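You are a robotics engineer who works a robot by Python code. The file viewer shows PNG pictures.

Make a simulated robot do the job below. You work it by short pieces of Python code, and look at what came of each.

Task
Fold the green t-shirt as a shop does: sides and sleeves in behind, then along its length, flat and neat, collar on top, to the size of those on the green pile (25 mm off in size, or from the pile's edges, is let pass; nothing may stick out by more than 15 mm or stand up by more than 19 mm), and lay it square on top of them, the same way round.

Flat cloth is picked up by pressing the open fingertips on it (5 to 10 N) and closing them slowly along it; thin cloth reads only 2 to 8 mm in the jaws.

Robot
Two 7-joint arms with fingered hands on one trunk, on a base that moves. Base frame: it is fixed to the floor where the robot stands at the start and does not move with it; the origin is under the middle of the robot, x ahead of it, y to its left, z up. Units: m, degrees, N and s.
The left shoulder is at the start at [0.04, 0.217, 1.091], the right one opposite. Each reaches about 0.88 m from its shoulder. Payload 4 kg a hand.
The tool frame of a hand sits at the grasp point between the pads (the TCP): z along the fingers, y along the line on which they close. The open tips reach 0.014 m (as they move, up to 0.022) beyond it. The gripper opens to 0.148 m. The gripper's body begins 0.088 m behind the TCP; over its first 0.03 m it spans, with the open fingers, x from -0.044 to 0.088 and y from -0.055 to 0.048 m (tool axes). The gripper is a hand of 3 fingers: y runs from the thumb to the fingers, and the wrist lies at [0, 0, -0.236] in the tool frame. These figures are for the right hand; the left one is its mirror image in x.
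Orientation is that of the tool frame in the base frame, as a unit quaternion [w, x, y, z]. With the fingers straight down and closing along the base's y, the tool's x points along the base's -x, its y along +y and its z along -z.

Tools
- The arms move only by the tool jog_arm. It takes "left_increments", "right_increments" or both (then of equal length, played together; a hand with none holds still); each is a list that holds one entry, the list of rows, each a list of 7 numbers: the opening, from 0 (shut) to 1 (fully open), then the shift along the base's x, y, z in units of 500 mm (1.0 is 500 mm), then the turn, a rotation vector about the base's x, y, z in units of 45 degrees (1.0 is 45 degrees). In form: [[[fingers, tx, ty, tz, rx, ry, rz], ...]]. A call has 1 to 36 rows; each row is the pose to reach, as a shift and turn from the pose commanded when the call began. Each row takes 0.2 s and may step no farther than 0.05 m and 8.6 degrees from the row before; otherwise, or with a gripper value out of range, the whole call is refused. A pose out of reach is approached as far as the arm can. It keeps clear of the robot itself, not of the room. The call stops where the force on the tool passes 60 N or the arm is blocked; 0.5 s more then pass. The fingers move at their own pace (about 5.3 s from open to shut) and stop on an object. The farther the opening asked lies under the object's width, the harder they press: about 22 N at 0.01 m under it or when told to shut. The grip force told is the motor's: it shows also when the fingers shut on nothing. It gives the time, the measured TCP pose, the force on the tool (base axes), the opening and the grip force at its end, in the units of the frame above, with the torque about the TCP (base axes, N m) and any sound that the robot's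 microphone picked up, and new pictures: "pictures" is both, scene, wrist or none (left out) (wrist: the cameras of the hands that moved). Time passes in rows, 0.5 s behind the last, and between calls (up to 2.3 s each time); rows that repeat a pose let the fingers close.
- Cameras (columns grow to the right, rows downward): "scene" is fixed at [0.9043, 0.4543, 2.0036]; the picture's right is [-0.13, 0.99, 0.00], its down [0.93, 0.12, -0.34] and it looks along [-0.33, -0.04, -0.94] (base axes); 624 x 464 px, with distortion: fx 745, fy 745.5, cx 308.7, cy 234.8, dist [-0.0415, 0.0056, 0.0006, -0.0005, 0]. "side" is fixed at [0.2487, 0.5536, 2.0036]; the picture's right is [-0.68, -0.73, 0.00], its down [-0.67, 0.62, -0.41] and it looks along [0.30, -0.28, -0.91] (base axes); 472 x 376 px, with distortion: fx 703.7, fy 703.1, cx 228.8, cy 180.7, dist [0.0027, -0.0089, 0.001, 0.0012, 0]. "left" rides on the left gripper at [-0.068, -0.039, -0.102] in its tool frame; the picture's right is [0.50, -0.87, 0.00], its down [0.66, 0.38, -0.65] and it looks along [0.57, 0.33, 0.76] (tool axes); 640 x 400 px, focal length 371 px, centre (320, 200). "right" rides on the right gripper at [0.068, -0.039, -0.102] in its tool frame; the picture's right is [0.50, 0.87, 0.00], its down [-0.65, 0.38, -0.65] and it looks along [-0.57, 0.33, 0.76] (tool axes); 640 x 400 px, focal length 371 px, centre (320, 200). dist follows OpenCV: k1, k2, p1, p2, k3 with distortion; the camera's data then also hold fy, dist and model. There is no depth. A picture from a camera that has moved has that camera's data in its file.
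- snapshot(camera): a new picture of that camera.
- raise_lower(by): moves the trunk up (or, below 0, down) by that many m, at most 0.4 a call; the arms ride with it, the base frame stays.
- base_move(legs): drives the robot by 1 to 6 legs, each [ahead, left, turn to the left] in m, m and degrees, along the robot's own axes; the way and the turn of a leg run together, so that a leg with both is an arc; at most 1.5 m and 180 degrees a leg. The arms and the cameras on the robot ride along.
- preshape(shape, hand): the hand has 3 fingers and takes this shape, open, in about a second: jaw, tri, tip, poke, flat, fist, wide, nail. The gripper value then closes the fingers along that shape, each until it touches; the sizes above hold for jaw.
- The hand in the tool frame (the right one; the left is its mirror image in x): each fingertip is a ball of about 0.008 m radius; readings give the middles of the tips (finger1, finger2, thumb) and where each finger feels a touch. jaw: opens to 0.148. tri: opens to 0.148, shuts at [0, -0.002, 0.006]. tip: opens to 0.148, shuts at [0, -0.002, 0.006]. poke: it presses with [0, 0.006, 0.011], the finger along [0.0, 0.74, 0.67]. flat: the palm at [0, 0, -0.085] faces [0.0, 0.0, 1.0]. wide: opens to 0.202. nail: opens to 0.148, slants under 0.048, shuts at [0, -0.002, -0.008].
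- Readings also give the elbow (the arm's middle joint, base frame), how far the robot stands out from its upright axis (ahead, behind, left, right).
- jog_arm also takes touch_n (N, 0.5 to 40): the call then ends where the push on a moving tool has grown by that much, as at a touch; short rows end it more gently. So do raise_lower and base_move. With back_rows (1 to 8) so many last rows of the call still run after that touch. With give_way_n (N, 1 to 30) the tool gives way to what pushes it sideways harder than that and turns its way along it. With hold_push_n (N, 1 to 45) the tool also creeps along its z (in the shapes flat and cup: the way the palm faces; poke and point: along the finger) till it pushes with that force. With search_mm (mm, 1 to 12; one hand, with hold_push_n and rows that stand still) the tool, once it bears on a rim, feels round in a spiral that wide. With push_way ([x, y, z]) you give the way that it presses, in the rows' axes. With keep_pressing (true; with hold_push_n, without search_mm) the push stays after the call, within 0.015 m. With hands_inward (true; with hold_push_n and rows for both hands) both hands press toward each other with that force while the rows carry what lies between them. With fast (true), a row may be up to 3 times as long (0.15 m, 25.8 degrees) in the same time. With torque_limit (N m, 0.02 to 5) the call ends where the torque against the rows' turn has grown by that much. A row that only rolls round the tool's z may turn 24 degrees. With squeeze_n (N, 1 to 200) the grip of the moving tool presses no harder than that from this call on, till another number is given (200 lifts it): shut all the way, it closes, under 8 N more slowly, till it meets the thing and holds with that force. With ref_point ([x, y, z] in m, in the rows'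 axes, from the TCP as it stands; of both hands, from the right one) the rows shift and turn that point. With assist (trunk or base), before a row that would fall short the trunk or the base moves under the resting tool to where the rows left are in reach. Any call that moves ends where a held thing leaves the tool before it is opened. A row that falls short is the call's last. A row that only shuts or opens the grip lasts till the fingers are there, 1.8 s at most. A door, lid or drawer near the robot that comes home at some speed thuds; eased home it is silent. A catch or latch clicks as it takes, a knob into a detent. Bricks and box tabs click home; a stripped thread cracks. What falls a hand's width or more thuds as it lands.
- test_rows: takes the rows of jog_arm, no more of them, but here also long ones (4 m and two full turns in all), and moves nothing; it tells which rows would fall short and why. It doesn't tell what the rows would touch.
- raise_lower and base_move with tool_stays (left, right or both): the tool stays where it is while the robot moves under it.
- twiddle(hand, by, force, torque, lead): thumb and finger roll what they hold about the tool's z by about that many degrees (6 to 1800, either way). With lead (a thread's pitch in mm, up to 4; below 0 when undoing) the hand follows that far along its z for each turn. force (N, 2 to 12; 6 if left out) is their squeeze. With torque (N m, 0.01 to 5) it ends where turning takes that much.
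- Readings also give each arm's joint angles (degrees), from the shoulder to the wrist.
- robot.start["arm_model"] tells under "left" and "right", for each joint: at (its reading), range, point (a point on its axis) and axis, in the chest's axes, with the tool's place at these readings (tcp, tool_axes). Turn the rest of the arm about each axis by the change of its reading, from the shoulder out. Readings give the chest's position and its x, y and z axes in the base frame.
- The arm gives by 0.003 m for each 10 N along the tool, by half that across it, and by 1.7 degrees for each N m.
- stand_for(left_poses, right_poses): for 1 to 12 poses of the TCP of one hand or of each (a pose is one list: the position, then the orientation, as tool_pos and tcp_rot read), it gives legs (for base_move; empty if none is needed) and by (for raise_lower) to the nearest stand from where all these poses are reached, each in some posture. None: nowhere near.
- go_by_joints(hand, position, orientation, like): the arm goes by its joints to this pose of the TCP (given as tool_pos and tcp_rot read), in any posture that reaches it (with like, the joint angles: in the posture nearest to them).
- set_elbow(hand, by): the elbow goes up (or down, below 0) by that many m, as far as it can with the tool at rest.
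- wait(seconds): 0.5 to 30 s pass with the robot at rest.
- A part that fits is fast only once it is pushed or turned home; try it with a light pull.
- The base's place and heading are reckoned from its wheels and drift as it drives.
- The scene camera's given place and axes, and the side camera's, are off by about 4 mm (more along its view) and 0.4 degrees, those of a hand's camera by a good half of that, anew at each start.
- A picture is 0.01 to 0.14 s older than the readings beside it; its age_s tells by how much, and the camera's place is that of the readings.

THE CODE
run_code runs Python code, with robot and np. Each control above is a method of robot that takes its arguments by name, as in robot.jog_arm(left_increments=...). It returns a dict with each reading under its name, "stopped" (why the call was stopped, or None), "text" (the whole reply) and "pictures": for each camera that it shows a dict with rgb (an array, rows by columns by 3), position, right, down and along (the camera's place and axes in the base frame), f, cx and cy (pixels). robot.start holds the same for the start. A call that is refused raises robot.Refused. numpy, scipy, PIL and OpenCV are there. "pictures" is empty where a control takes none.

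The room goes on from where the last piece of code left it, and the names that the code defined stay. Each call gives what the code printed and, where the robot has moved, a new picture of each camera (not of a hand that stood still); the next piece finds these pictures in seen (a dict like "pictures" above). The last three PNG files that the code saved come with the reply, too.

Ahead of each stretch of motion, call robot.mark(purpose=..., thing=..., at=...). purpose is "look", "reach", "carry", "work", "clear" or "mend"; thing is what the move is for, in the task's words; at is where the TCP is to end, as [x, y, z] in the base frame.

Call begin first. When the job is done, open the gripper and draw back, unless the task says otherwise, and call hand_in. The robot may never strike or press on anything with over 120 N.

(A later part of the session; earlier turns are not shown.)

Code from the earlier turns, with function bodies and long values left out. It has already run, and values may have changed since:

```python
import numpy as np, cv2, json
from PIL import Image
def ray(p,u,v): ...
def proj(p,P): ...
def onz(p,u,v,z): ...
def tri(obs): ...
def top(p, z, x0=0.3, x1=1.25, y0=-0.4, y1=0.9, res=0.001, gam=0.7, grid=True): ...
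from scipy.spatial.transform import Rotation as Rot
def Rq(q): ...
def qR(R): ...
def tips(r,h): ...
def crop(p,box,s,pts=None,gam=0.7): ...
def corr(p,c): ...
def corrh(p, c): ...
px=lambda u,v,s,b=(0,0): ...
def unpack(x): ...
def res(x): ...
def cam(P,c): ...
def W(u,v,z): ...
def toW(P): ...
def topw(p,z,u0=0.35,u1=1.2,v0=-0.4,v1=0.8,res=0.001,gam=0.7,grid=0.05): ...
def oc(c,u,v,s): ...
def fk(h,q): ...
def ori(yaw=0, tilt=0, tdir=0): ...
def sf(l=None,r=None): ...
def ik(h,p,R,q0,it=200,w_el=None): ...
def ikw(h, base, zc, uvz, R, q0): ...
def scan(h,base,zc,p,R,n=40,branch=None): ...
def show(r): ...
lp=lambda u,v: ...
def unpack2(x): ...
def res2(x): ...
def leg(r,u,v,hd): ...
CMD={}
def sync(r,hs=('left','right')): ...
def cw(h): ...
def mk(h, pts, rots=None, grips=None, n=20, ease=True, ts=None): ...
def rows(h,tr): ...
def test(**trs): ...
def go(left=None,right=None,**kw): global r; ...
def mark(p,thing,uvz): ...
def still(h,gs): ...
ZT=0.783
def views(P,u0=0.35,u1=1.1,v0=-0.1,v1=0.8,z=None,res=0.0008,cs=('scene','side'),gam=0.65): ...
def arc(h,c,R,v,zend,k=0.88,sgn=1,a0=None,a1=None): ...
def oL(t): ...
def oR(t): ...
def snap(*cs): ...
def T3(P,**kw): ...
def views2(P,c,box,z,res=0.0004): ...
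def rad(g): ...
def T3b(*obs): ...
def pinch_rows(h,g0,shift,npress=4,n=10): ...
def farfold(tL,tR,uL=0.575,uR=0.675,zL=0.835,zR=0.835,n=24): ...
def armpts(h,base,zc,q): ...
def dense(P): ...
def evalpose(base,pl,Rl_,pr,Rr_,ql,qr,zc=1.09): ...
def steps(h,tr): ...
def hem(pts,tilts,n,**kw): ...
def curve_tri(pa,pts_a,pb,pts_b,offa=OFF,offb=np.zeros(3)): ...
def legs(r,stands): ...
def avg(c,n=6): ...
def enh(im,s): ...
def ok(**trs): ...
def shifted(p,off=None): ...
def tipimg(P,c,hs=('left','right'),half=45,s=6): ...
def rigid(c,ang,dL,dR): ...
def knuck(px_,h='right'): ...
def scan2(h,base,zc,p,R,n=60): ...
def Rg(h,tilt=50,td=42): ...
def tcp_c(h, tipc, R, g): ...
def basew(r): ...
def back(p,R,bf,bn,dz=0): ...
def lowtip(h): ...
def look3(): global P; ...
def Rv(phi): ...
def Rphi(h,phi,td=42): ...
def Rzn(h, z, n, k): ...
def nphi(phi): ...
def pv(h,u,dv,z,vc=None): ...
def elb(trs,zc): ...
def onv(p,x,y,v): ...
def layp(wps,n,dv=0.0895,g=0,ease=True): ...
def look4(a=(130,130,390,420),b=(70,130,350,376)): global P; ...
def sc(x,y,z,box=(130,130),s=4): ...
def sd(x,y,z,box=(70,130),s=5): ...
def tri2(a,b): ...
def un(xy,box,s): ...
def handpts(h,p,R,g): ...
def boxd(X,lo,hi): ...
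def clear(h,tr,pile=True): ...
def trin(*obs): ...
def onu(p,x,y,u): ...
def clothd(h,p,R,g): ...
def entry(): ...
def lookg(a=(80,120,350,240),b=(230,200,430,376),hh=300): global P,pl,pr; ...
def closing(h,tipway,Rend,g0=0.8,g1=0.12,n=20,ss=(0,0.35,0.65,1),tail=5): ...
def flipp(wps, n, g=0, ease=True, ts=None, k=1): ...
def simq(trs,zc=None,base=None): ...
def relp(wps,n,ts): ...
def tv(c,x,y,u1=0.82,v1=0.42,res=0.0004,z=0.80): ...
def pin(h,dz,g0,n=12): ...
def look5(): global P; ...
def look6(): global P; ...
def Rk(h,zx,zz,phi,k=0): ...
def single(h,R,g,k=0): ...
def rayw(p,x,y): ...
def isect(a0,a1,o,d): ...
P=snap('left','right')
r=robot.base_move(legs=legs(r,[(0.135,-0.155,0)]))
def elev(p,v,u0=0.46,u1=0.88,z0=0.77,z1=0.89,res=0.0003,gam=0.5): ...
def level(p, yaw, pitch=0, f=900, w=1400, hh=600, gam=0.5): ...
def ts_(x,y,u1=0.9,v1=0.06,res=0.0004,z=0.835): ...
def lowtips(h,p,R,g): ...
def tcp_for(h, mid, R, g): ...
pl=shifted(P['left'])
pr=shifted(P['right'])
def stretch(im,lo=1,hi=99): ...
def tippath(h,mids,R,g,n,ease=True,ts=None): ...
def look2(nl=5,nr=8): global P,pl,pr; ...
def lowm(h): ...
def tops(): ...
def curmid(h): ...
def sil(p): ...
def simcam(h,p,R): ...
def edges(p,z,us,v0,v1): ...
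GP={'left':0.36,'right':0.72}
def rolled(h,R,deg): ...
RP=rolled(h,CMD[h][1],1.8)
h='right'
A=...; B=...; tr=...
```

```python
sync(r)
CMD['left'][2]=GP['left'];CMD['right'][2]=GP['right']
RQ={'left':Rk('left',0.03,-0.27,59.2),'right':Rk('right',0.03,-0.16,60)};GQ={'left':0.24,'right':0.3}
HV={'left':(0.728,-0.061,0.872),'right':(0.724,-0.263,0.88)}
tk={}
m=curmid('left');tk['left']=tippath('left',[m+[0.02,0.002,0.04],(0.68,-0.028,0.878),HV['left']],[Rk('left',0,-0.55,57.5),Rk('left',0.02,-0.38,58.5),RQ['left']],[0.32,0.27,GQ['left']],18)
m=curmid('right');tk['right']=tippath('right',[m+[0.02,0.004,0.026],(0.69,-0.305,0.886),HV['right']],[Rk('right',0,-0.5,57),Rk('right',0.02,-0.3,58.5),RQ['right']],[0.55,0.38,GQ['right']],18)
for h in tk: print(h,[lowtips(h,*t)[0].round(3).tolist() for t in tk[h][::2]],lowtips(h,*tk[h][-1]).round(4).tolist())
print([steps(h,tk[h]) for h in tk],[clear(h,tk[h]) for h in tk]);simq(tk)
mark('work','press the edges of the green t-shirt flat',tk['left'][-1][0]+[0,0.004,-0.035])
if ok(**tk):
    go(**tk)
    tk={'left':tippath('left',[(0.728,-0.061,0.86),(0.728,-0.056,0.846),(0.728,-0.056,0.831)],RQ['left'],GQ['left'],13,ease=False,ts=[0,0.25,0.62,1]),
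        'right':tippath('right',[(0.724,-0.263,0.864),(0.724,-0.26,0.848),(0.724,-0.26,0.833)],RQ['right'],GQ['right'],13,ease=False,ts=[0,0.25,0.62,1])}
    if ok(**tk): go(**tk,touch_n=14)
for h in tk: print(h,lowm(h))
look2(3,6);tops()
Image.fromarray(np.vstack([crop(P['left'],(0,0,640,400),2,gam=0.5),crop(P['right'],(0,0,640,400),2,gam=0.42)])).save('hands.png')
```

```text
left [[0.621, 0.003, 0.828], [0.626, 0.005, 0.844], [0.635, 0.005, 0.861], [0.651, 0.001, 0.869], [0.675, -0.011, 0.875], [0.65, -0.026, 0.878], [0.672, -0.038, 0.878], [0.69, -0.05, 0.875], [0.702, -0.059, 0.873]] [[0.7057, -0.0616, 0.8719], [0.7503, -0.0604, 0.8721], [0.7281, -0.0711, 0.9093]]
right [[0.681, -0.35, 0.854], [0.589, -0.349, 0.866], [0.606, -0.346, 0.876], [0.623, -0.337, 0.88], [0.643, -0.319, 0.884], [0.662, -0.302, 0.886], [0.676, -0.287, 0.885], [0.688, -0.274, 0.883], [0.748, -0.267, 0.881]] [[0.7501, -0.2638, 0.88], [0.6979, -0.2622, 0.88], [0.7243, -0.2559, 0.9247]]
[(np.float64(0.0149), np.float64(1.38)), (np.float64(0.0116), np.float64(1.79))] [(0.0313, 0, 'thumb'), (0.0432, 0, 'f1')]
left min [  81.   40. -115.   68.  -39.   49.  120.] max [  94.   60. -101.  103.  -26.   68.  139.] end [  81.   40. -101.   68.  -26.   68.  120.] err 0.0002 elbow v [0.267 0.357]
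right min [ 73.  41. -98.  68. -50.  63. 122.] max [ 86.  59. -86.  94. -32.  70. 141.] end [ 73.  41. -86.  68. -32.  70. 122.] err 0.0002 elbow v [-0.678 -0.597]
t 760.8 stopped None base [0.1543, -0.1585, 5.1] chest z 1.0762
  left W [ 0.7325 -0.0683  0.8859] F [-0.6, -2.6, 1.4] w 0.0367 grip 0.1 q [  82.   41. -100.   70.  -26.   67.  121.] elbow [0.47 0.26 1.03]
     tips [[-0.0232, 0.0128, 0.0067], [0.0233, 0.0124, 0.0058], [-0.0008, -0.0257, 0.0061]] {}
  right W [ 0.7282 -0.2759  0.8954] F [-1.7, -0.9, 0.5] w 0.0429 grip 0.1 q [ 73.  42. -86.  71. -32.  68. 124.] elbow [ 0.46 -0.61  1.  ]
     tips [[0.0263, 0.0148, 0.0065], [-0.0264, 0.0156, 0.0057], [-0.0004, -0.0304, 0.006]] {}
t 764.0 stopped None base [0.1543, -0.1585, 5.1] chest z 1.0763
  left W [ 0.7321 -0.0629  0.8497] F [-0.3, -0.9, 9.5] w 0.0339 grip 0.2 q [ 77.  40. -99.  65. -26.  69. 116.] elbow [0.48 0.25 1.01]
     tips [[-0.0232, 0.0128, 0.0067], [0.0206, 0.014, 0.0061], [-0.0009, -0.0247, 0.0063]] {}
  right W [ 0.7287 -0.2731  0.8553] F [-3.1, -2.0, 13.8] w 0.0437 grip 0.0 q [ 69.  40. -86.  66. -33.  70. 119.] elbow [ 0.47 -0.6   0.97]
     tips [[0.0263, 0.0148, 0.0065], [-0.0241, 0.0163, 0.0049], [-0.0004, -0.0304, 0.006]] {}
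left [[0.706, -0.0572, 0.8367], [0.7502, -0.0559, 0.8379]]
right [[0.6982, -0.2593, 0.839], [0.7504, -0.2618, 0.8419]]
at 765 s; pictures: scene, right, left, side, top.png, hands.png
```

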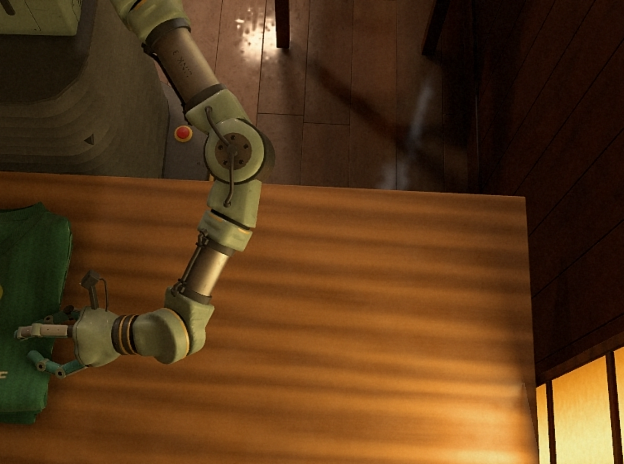

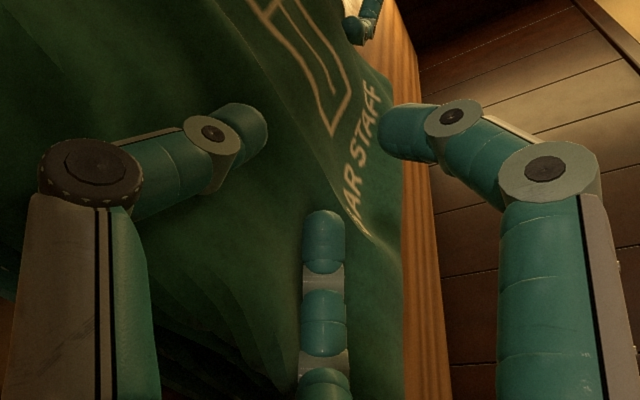

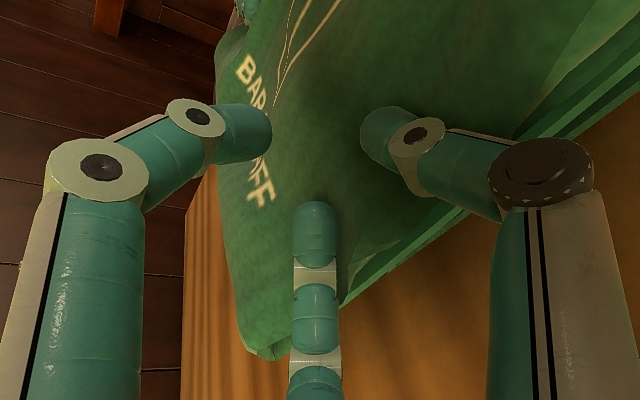

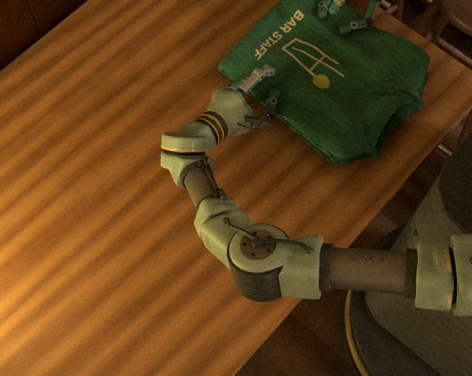

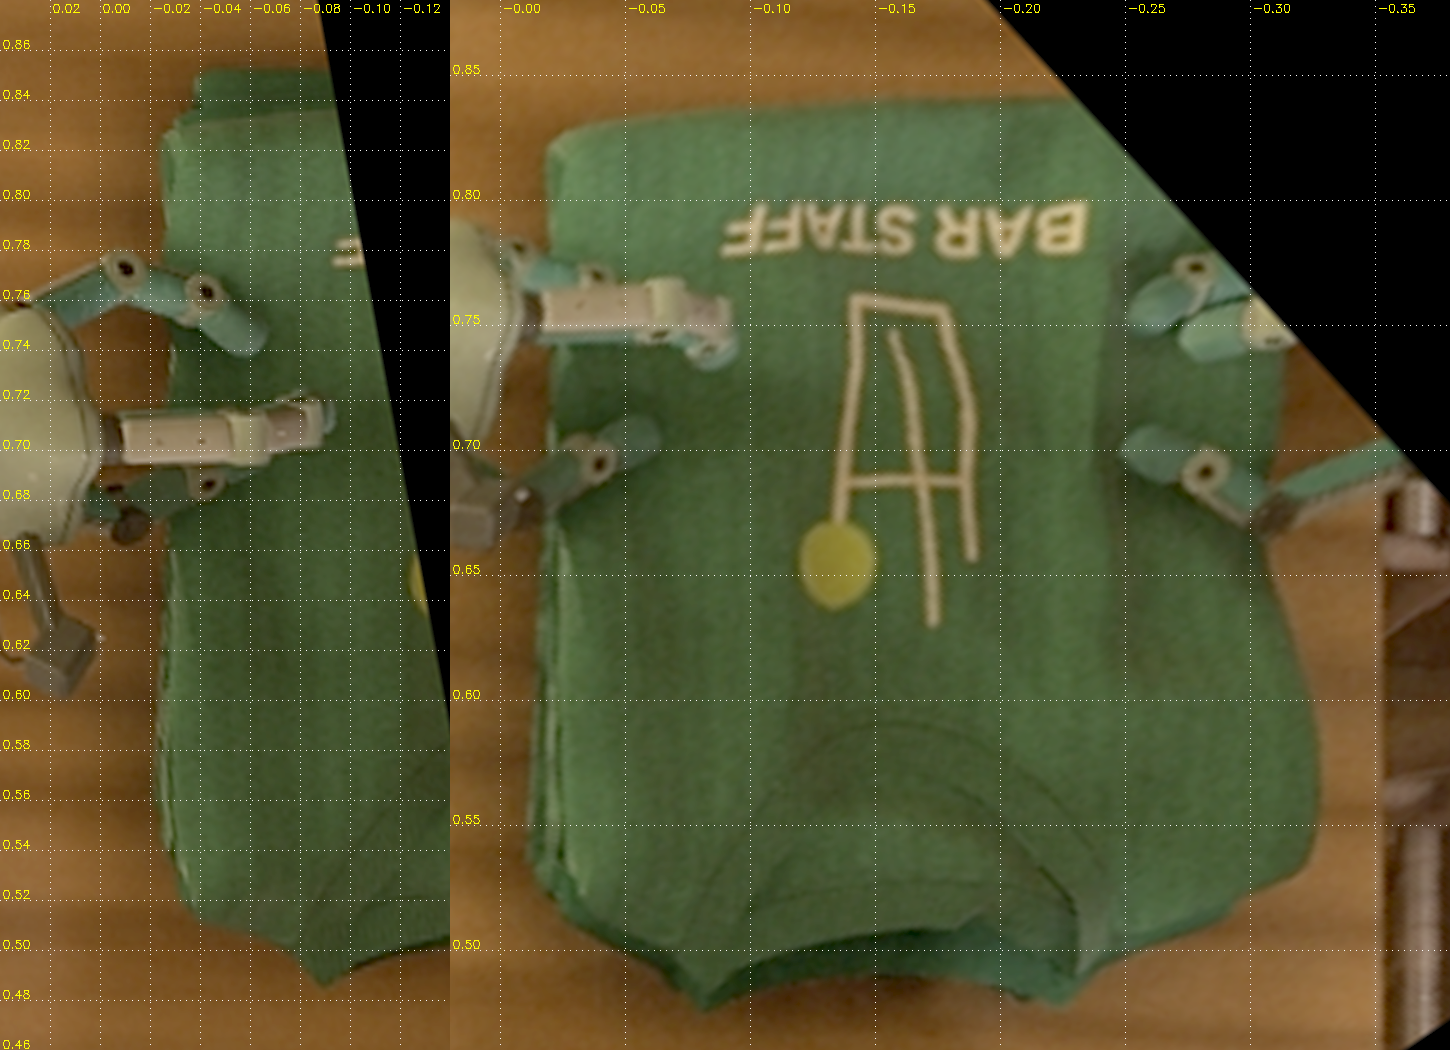

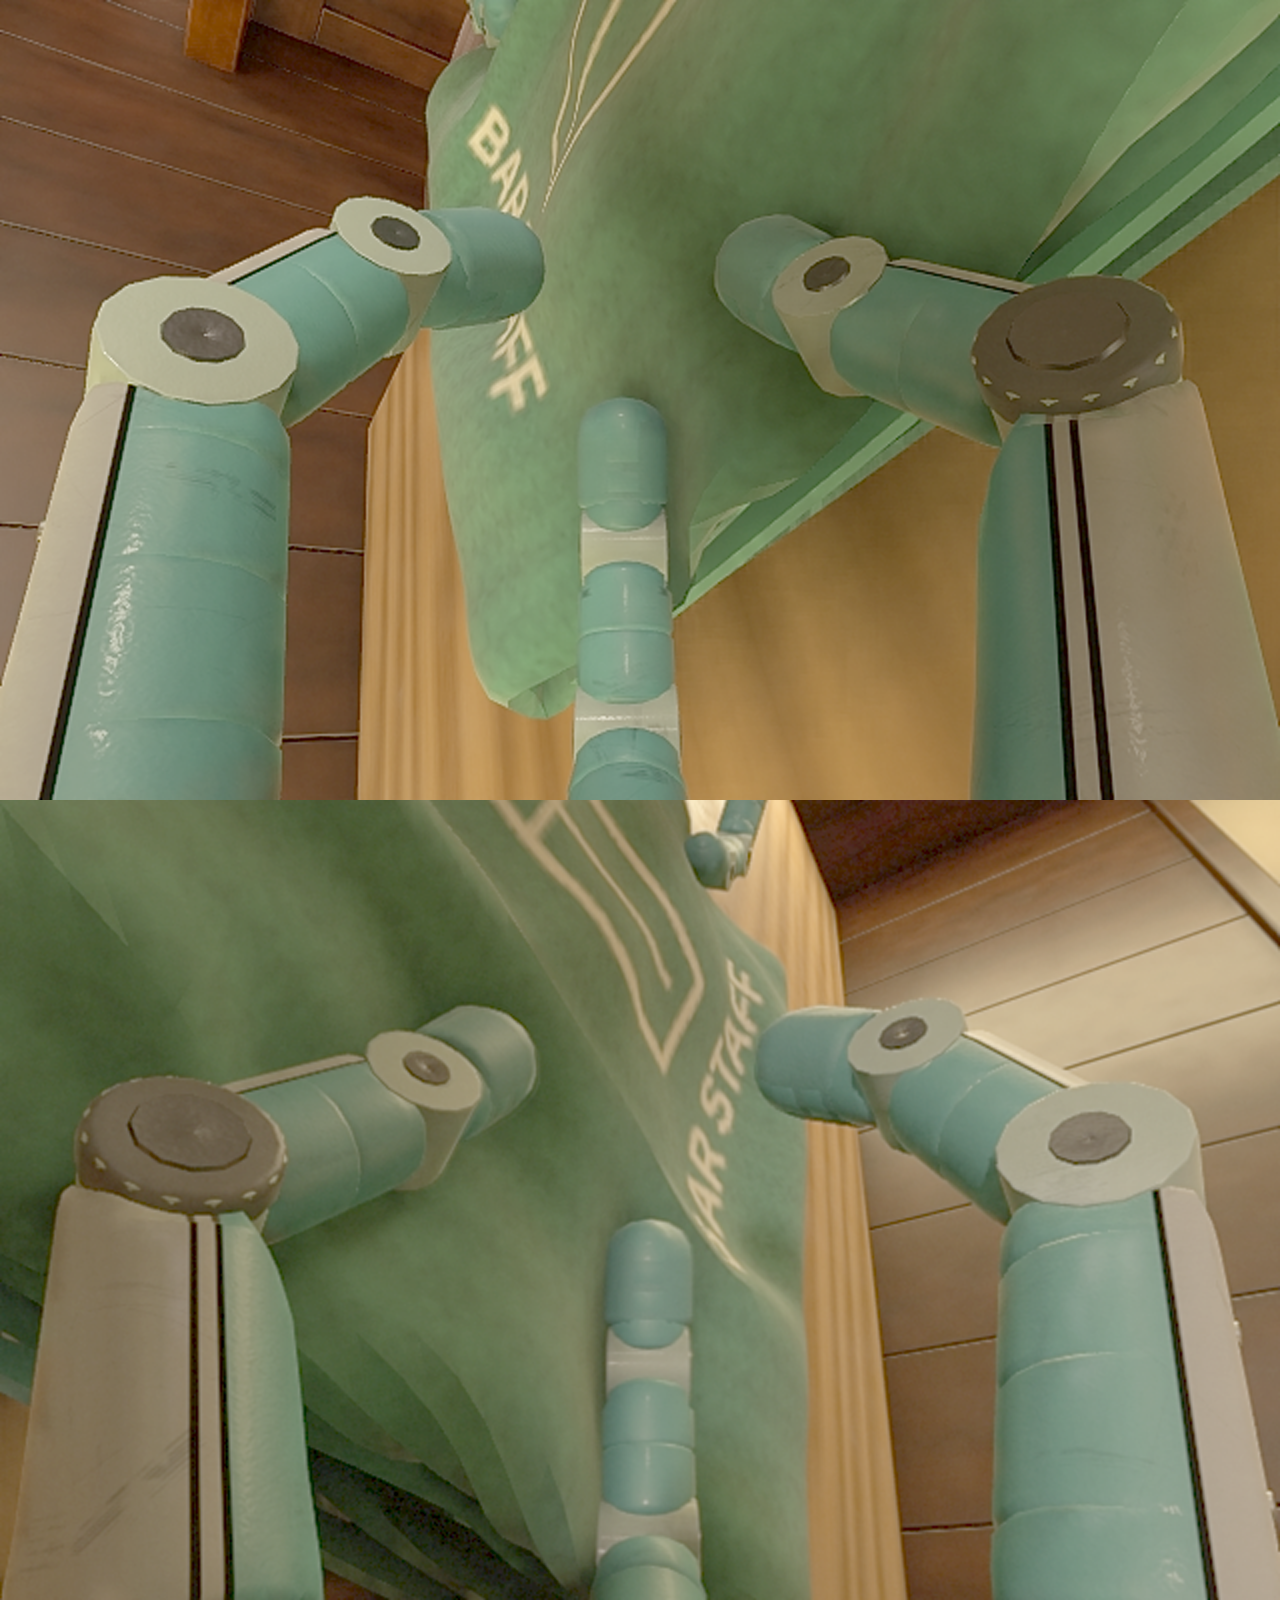

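```python
import inspect
look2();tops()
Image.fromarray(np.hstack([P['left']['rgb'],P['right']['rgb']])).save('hands.png')
Image.fromarray(cv2.resize(P['side']['rgb'],None,fx=2.5,fy=2.5,interpolation=cv2.INTER_CUBIC)).save('side.png')
print(lowm('left'),lowm('right'))
```

```text
[[0.706, -0.0572, 0.8367], [0.7502, -0.0559, 0.8379]] [[0.6982, -0.2593, 0.839], [0.7504, -0.2618, 0.8419]]
at 765 s; pictures: top.png, hands.png, side.png
```

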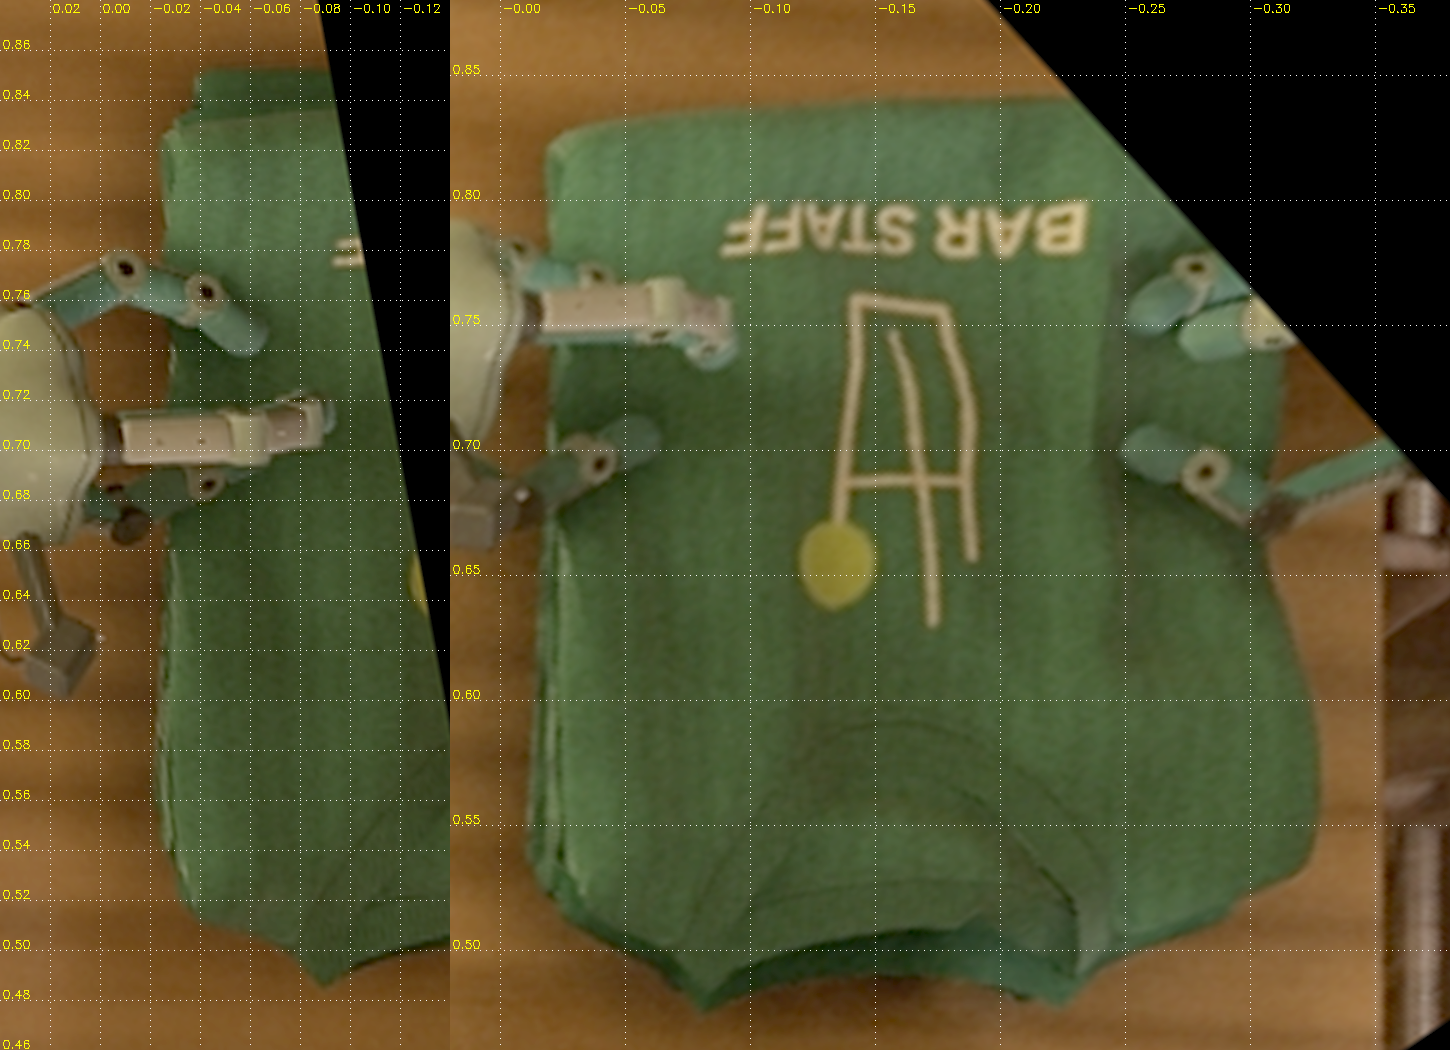

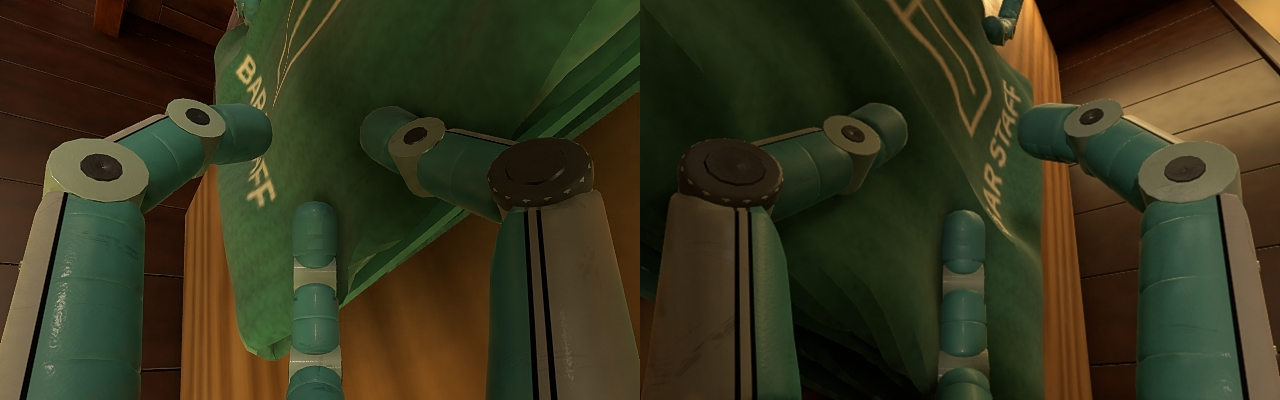

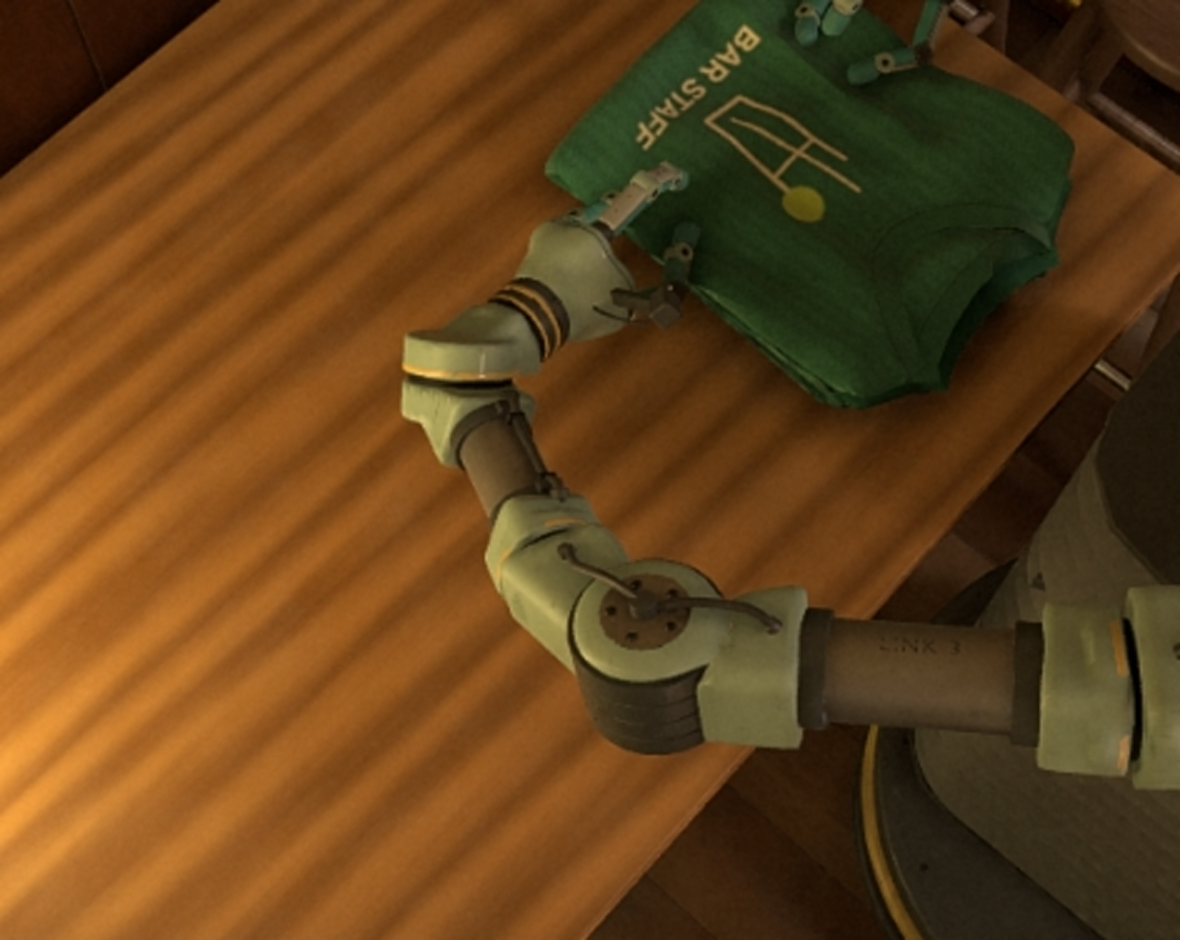

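```python
sync(r);CMD['left'][2]=0.24;CMD['right'][2]=0.3
print(curmid('left'),curmid('right'))
ml=curmid('left');mr=curmid('right')
tl=tippath('left',[ml+[0,0,0.012],(0.70,-0.058,0.866),(0.635,-0.058,0.868),(0.615,-0.057,0.858)],RQ['left'],0.24,12)
tr=tippath('right',[mr+[0,0,0.012],(0.70,-0.262,0.874),(0.62,-0.266,0.877),(0.598,-0.266,0.864)],RQ['right'],0.3,12)
print(ok(left=tl,right=tr))
try:
    print(simq('right',tr));print(simq('left',tl))
except Exception as e: print(e)
```

```text
[ 0.7278 -0.0559  0.8357] [ 0.7243 -0.2602  0.8394]
True
'r_joint angles'
at 765 s; pictures: scene, side
```

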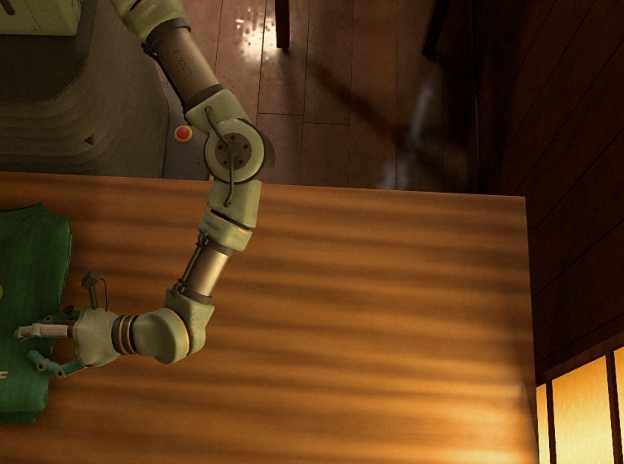

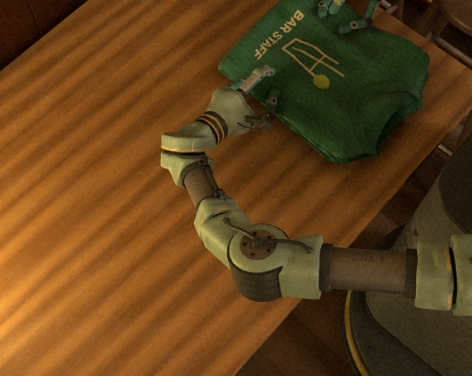

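```python
simq({'left':tl,'right':tr})
print(clear('left',tl),clear('right',tr))
for h,t in(('left',tl),('right',tr)):
    X,rr,k=handpts(h,*t[-1])
    for kk in range(3):
        m=k==kk;Y=X[m];print(h,kk,np.round(Y[::max(1,len(Y)//6)],3).tolist())
```

```text
left min [  78.   39. -101.   64.  -27.   48.  116.] max [ 80.  55. -99.  99. -24.  70. 126.] end [  79.   55. -101.   99.  -24.   48.  126.] err 0.0002 elbow v [0.262 0.338]
right min [ 65.  40. -86.  65. -33.  49. 119.] max [ 71.  58. -85. 102. -28.  71. 129.] end [ 65.  58. -85. 102. -28.  49. 128.] err 0.0002 elbow v [-0.672 -0.588]
(0.0177, 0, 'thumb') (0.0205, 0, 'f1')
left 0 [[0.582, 0.034, 0.878], [0.579, 0.014, 0.87], [0.575, -0.006, 0.862], [0.575, -0.006, 0.862], [0.581, -0.023, 0.861], [0.588, -0.04, 0.86], [0.588, -0.04, 0.86], [0.59, -0.049, 0.859], [0.593, -0.058, 0.858]]
left 1 [[0.612, 0.021, 0.929], [0.613, -0.001, 0.928], [0.614, -0.023, 0.926], [0.614, -0.023, 0.926], [0.614, -0.037, 0.916], [0.615, -0.051, 0.905], [0.615, -0.051, 0.905], [0.615, -0.059, 0.9], [0.615, -0.067, 0.895]]
left 2 [[0.643, 0.036, 0.878], [0.647, 0.016, 0.87], [0.652, -0.004, 0.863], [0.652, -0.004, 0.863], [0.646, -0.021, 0.861], [0.641, -0.038, 0.86], [0.641, -0.038, 0.86], [0.639, -0.047, 0.859], [0.637, -0.056, 0.858]]
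right 0 [[0.565, -0.358, 0.877], [0.561, -0.337, 0.87], [0.557, -0.316, 0.864], [0.557, -0.316, 0.864], [0.562, -0.3, 0.865], [0.568, -0.283, 0.865], [0.568, -0.283, 0.865], [0.57, -0.274, 0.864], [0.572, -0.265, 0.864]]
right 1 [[0.625, -0.36, 0.876], [0.631, -0.339, 0.87], [0.636, -0.319, 0.864], [0.636, -0.319, 0.864], [0.632, -0.302, 0.864], [0.627, -0.285, 0.865], [0.627, -0.285, 0.865], [0.626, -0.276, 0.864], [0.624, -0.267, 0.864]]
right 2 [[0.596, -0.351, 0.928], [0.596, -0.329, 0.93], [0.597, -0.307, 0.932], [0.597, -0.307, 0.932], [0.597, -0.291, 0.924], [0.598, -0.276, 0.916], [0.598, -0.276, 0.916], [0.598, -0.267, 0.912], [0.598, -0.259, 0.909]]
at 765 s; pictures: none, as the robot has not moved
```

```python
mark('work','green t-shirt',tcp_for('right',(0.598,-0.262,0.836),RQ['right'],0.3))
if ok(left=tl,right=tr):
    go(tl,tr)
    t2l=tippath('left',[(0.615,-0.056,0.830)],RQ['left'],0.24,7,ease=False)
    t2r=tippath('right',[(0.598,-0.261,0.833)],RQ['right'],0.3,7,ease=False)
    if ok(left=t2l,right=t2r):
        go(t2l,t2r,touch_n=13)
        print(lowm('left'),lowm('right'))
look2();tops()
```

```text
t 767.9 stopped None base [0.1543, -0.1585, 5.1] chest z 1.0767
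  left W [ 0.6198 -0.0639  0.8679] F [0.2, -2.3, 1.2] w 0.0355 grip 0.0 q [  80.   56. -103.  100.  -23.   47.  125.] elbow [0.41 0.33 1.03]
     tips [[-0.0232, 0.0128, 0.0067], [0.0231, 0.0137, 0.0058], [0.0, -0.0259, 0.0063]] {}
  right W [ 0.602  -0.2788  0.8738] F [-0.9, -1.1, 0.6] w 0.0437 grip 0.1 q [ 66.  58. -87. 102. -26.  49. 125.] elbow [ 0.39 -0.68  0.99]
     tips [[0.0263, 0.0148, 0.0065], [-0.0267, 0.0148, 0.0058], [-0.0004, -0.0304, 0.006]] {}
t 770.0 stopped stopped in row 7 (right hand): the force on the tool changed by as much as was asked; the commanded pose now lies on the row's line, as far along as the tool got base [0.1543, -0.1585, 5.1] chest z 1.0767
  left W [ 0.6199 -0.0641  0.8504] F [-0.3, -3.0, 7.3] w 0.0355 grip 0.0 q [  77.   55. -102.   98.  -22.   48.  122.] elbow [0.41 0.33 1.02]
     tips [[-0.0232, 0.0128, 0.0067], [0.0211, 0.0132, 0.0047], [0.0, -0.0259, 0.0063]] {}
  right W [ 0.6028 -0.2758  0.856 ] F [-1.4, -1.4, 7.3] w 0.0449 grip 0.1 q [ 64.  57. -87. 100. -27.  48. 124.] elbow [ 0.39 -0.68  0.98]
     tips [[0.0263, 0.0148, 0.0065], [-0.0249, 0.0143, 0.0059], [-0.0008, -0.0305, 0.0056]] {}
[[0.5931, -0.0579, 0.8361], [0.6375, -0.0555, 0.838]] [[0.5725, -0.2625, 0.8393], [0.6233, -0.2636, 0.8409]]
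at 770 s; pictures: scene, right, left, side, top.png
```

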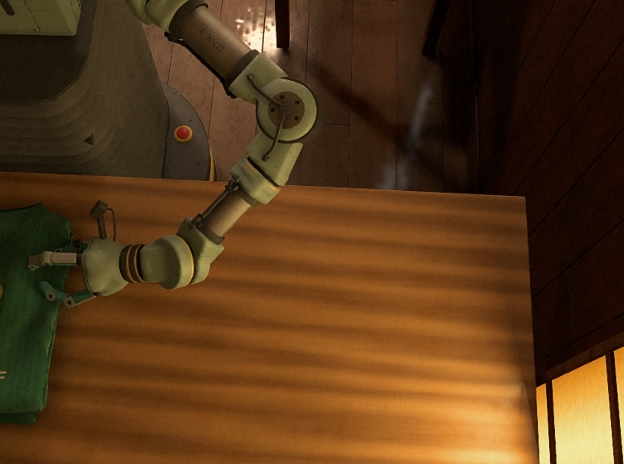

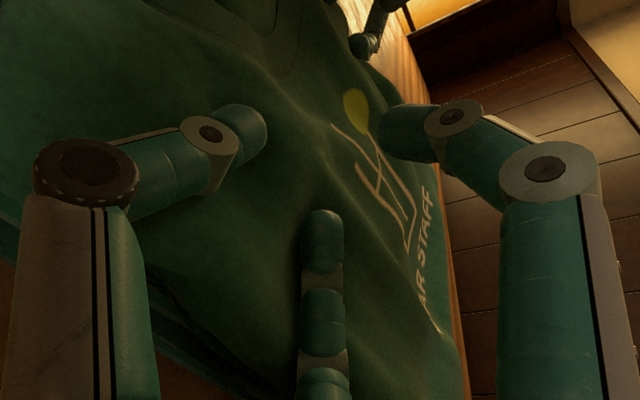

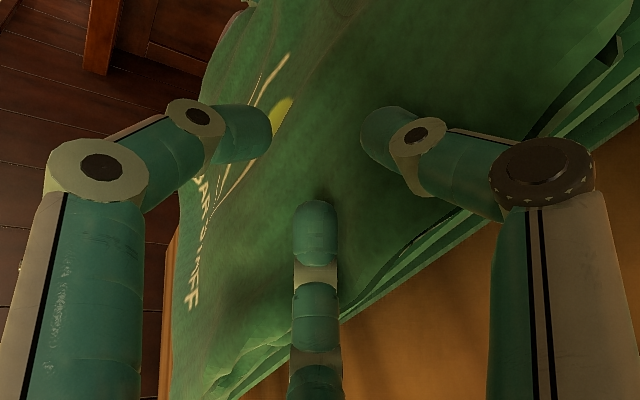

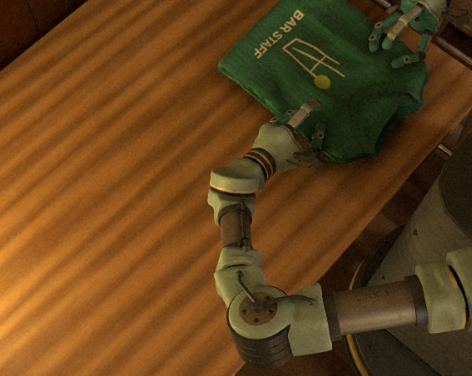

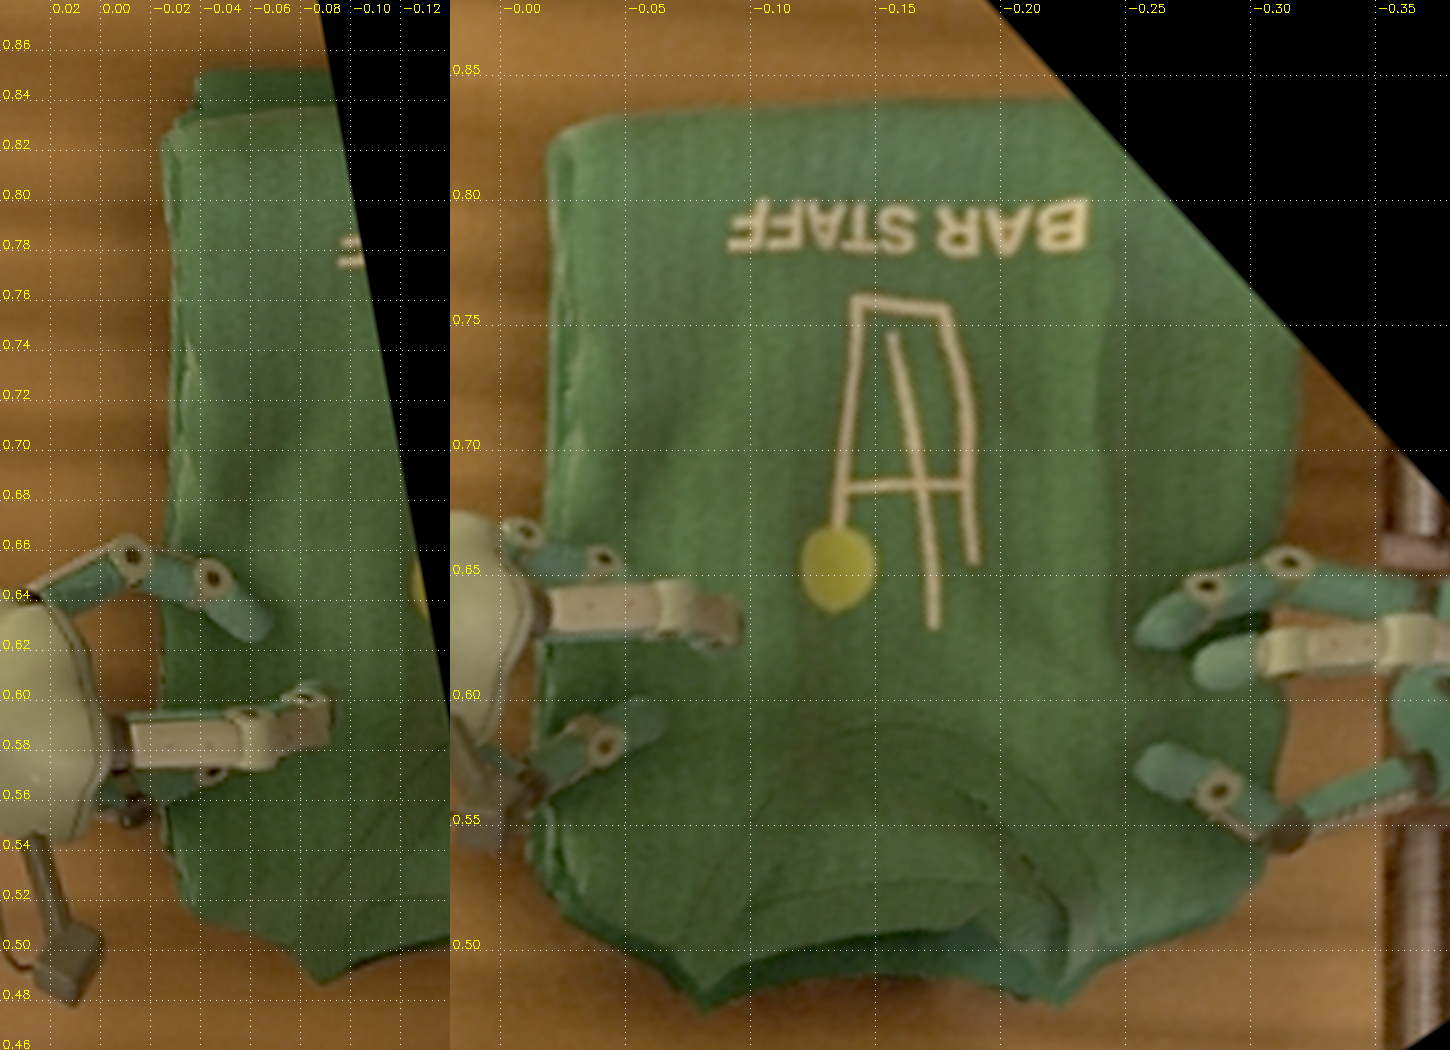

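```python
print(toW(np.array(pr['position'])),toW(np.array(pl['position'])))
a=level(pr,50,-10,800,1400,600,0.42);b=level(pl,-50,-10,800,1400,600,0.5)
Image.fromarray(np.vstack([a['im'],b['im']])).save('lev.png')
```

```text
[ 0.5268 -0.3575  0.9109] [0.5441 0.0325 0.916 ]
at 770 s; pictures: lev.png
```

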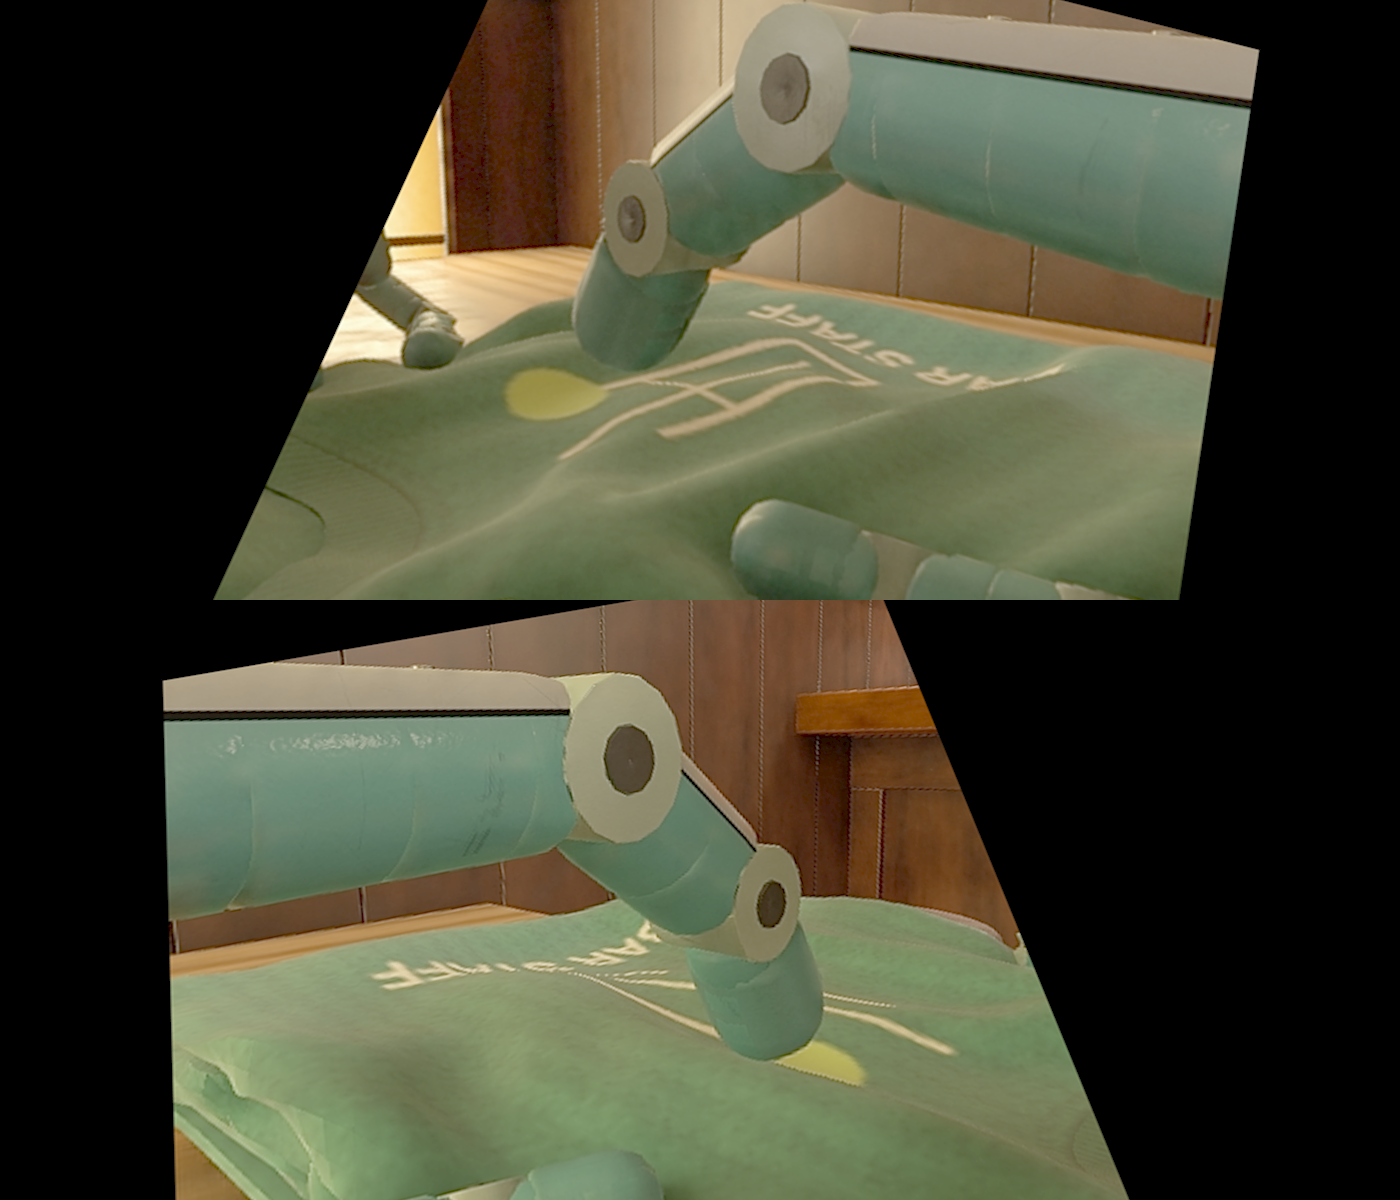

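```python
sync(r);CMD['left'][2]=0.24;CMD['right'][2]=0.3
pL=cw('left');pR=cw('right')
RL=Rk('left',.05,-.27,10);RR=Rk('right',.15,-.27,10)
RLm=Rk('left',.04,-.27,45);RRm=Rk('right',.07,-.2,45)
tl=mk('left',[pL+[0,0,0.014],pL+[-0.01,0.02,0.034],(0.565,0.02,0.885),(0.515,0.032,0.848)],[None,None,RLm,RL],[0.24,0.26,0.4,0.5],n=16,ts=[0,.15,.33,.6,1])
tr=mk('right',[pR+[0,0,0.014],pR+[-0.01,-0.02,0.036],(0.56,-0.358,0.892),(0.515,-0.364,0.848)],[None,None,RRm,RR],[0.3,0.32,0.4,0.5],n=16,ts=[0,.15,.33,.6,1])
print(ok(left=tl,right=tr));simq({'left':tl,'right':tr});print(clear('left',tl),clear('right',tr))
def shirtclear(h,tr,top=0.852):
    out=[]
    for p,R,g in tr:
        X,rr,k=handpts(h,p,R,g)
        out.append(round(float((boxd(X,(0.485,-0.325,ZT),(0.84,-0.026,top))-rr).min()),3))
    return out
print(shirtclear('left',tl));print(shirtclear('right',tr))
```

```text
True
left min [  66.   54. -103.   97.  -29.   48.   69.] max [ 81.  75. -95. 111. -22.  56. 125.] end [ 66.  75. -95. 111. -29.  53.  69.] err 0.0001 elbow v [0.334 0.399]
right min [ 52.  57. -88. 100. -31.  47.  73.] max [ 68.  78. -80. 115. -27.  58. 127.] end [ 52.  78. -80. 115. -30.  47.  73.] err 0.0002 elbow v [-0.73  -0.667]
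(0.0117, 15, 'thumb') (0.0117, 15, 'thumb')
[-0.011, -0.011, -0.011, -0.006, 0.004, 0.008, 0.007, 0.022, 0.036, 0.041, 0.046, 0.046, 0.045, 0.044, 0.042, 0.04]
[-0.011, -0.011, -0.011, -0.003, 0.008, 0.013, 0.01, 0.01, 0.023, 0.025, 0.027, 0.03, 0.031, 0.031, 0.027, 0.022]
at 770 s; pictures: scene, side
```

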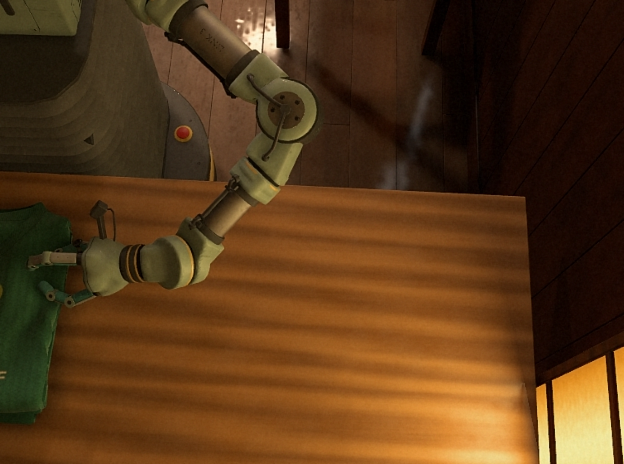

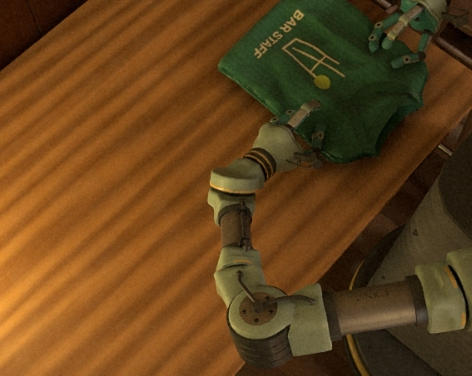

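```python
mark('look','green t-shirt',(0.515,-0.364,0.848))
if ok(left=tl,right=tr): go(tl,tr)
look2();tops()
Image.fromarray(np.vstack([elev(pl,-0.04),elev(pr,-0.31,gam=.42)])).save('elev.png')
a=level(pr,50,0,900,1400,400,0.42);b=level(pl,-50,0,900,1400,400,0.5)
Image.fromarray(np.vstack([a['im'],b['im']])).save('lev.png')
print(toW(np.array(pr['position'])),toW(np.array(pl['position'])))
```

```text
t 774.3 stopped None base [0.1543, -0.1585, 5.1] chest z 1.0767
  left W [0.519  0.0234 0.8457] F [-0.2, -2.0, 1.3] w 0.0733 grip 0.1 q [ 65.  75. -94. 112. -29.  52.  69.] elbow [0.29 0.39 1.02]
     tips [[-0.0397, 0.0224, 0.0058], [0.0388, 0.0221, 0.007], [0.0002, -0.0447, 0.0058]] {}
  right W [ 0.5186 -0.3731  0.8458] F [-1.9, -0.5, 0.5] w 0.0729 grip 0.1 q [ 51.  78. -79. 115. -30.  47.  73.] elbow [ 0.27 -0.74  1.02]
     tips [[0.0375, 0.0231, 0.0063], [-0.0389, 0.0235, 0.0056], [-0.0003, -0.0456, 0.0061]] {}
[ 0.4258 -0.4568  0.8463] [0.4342 0.1348 0.8478]
at 774 s; pictures: scene, right, left, side, top.png, elev.png, lev.png
```

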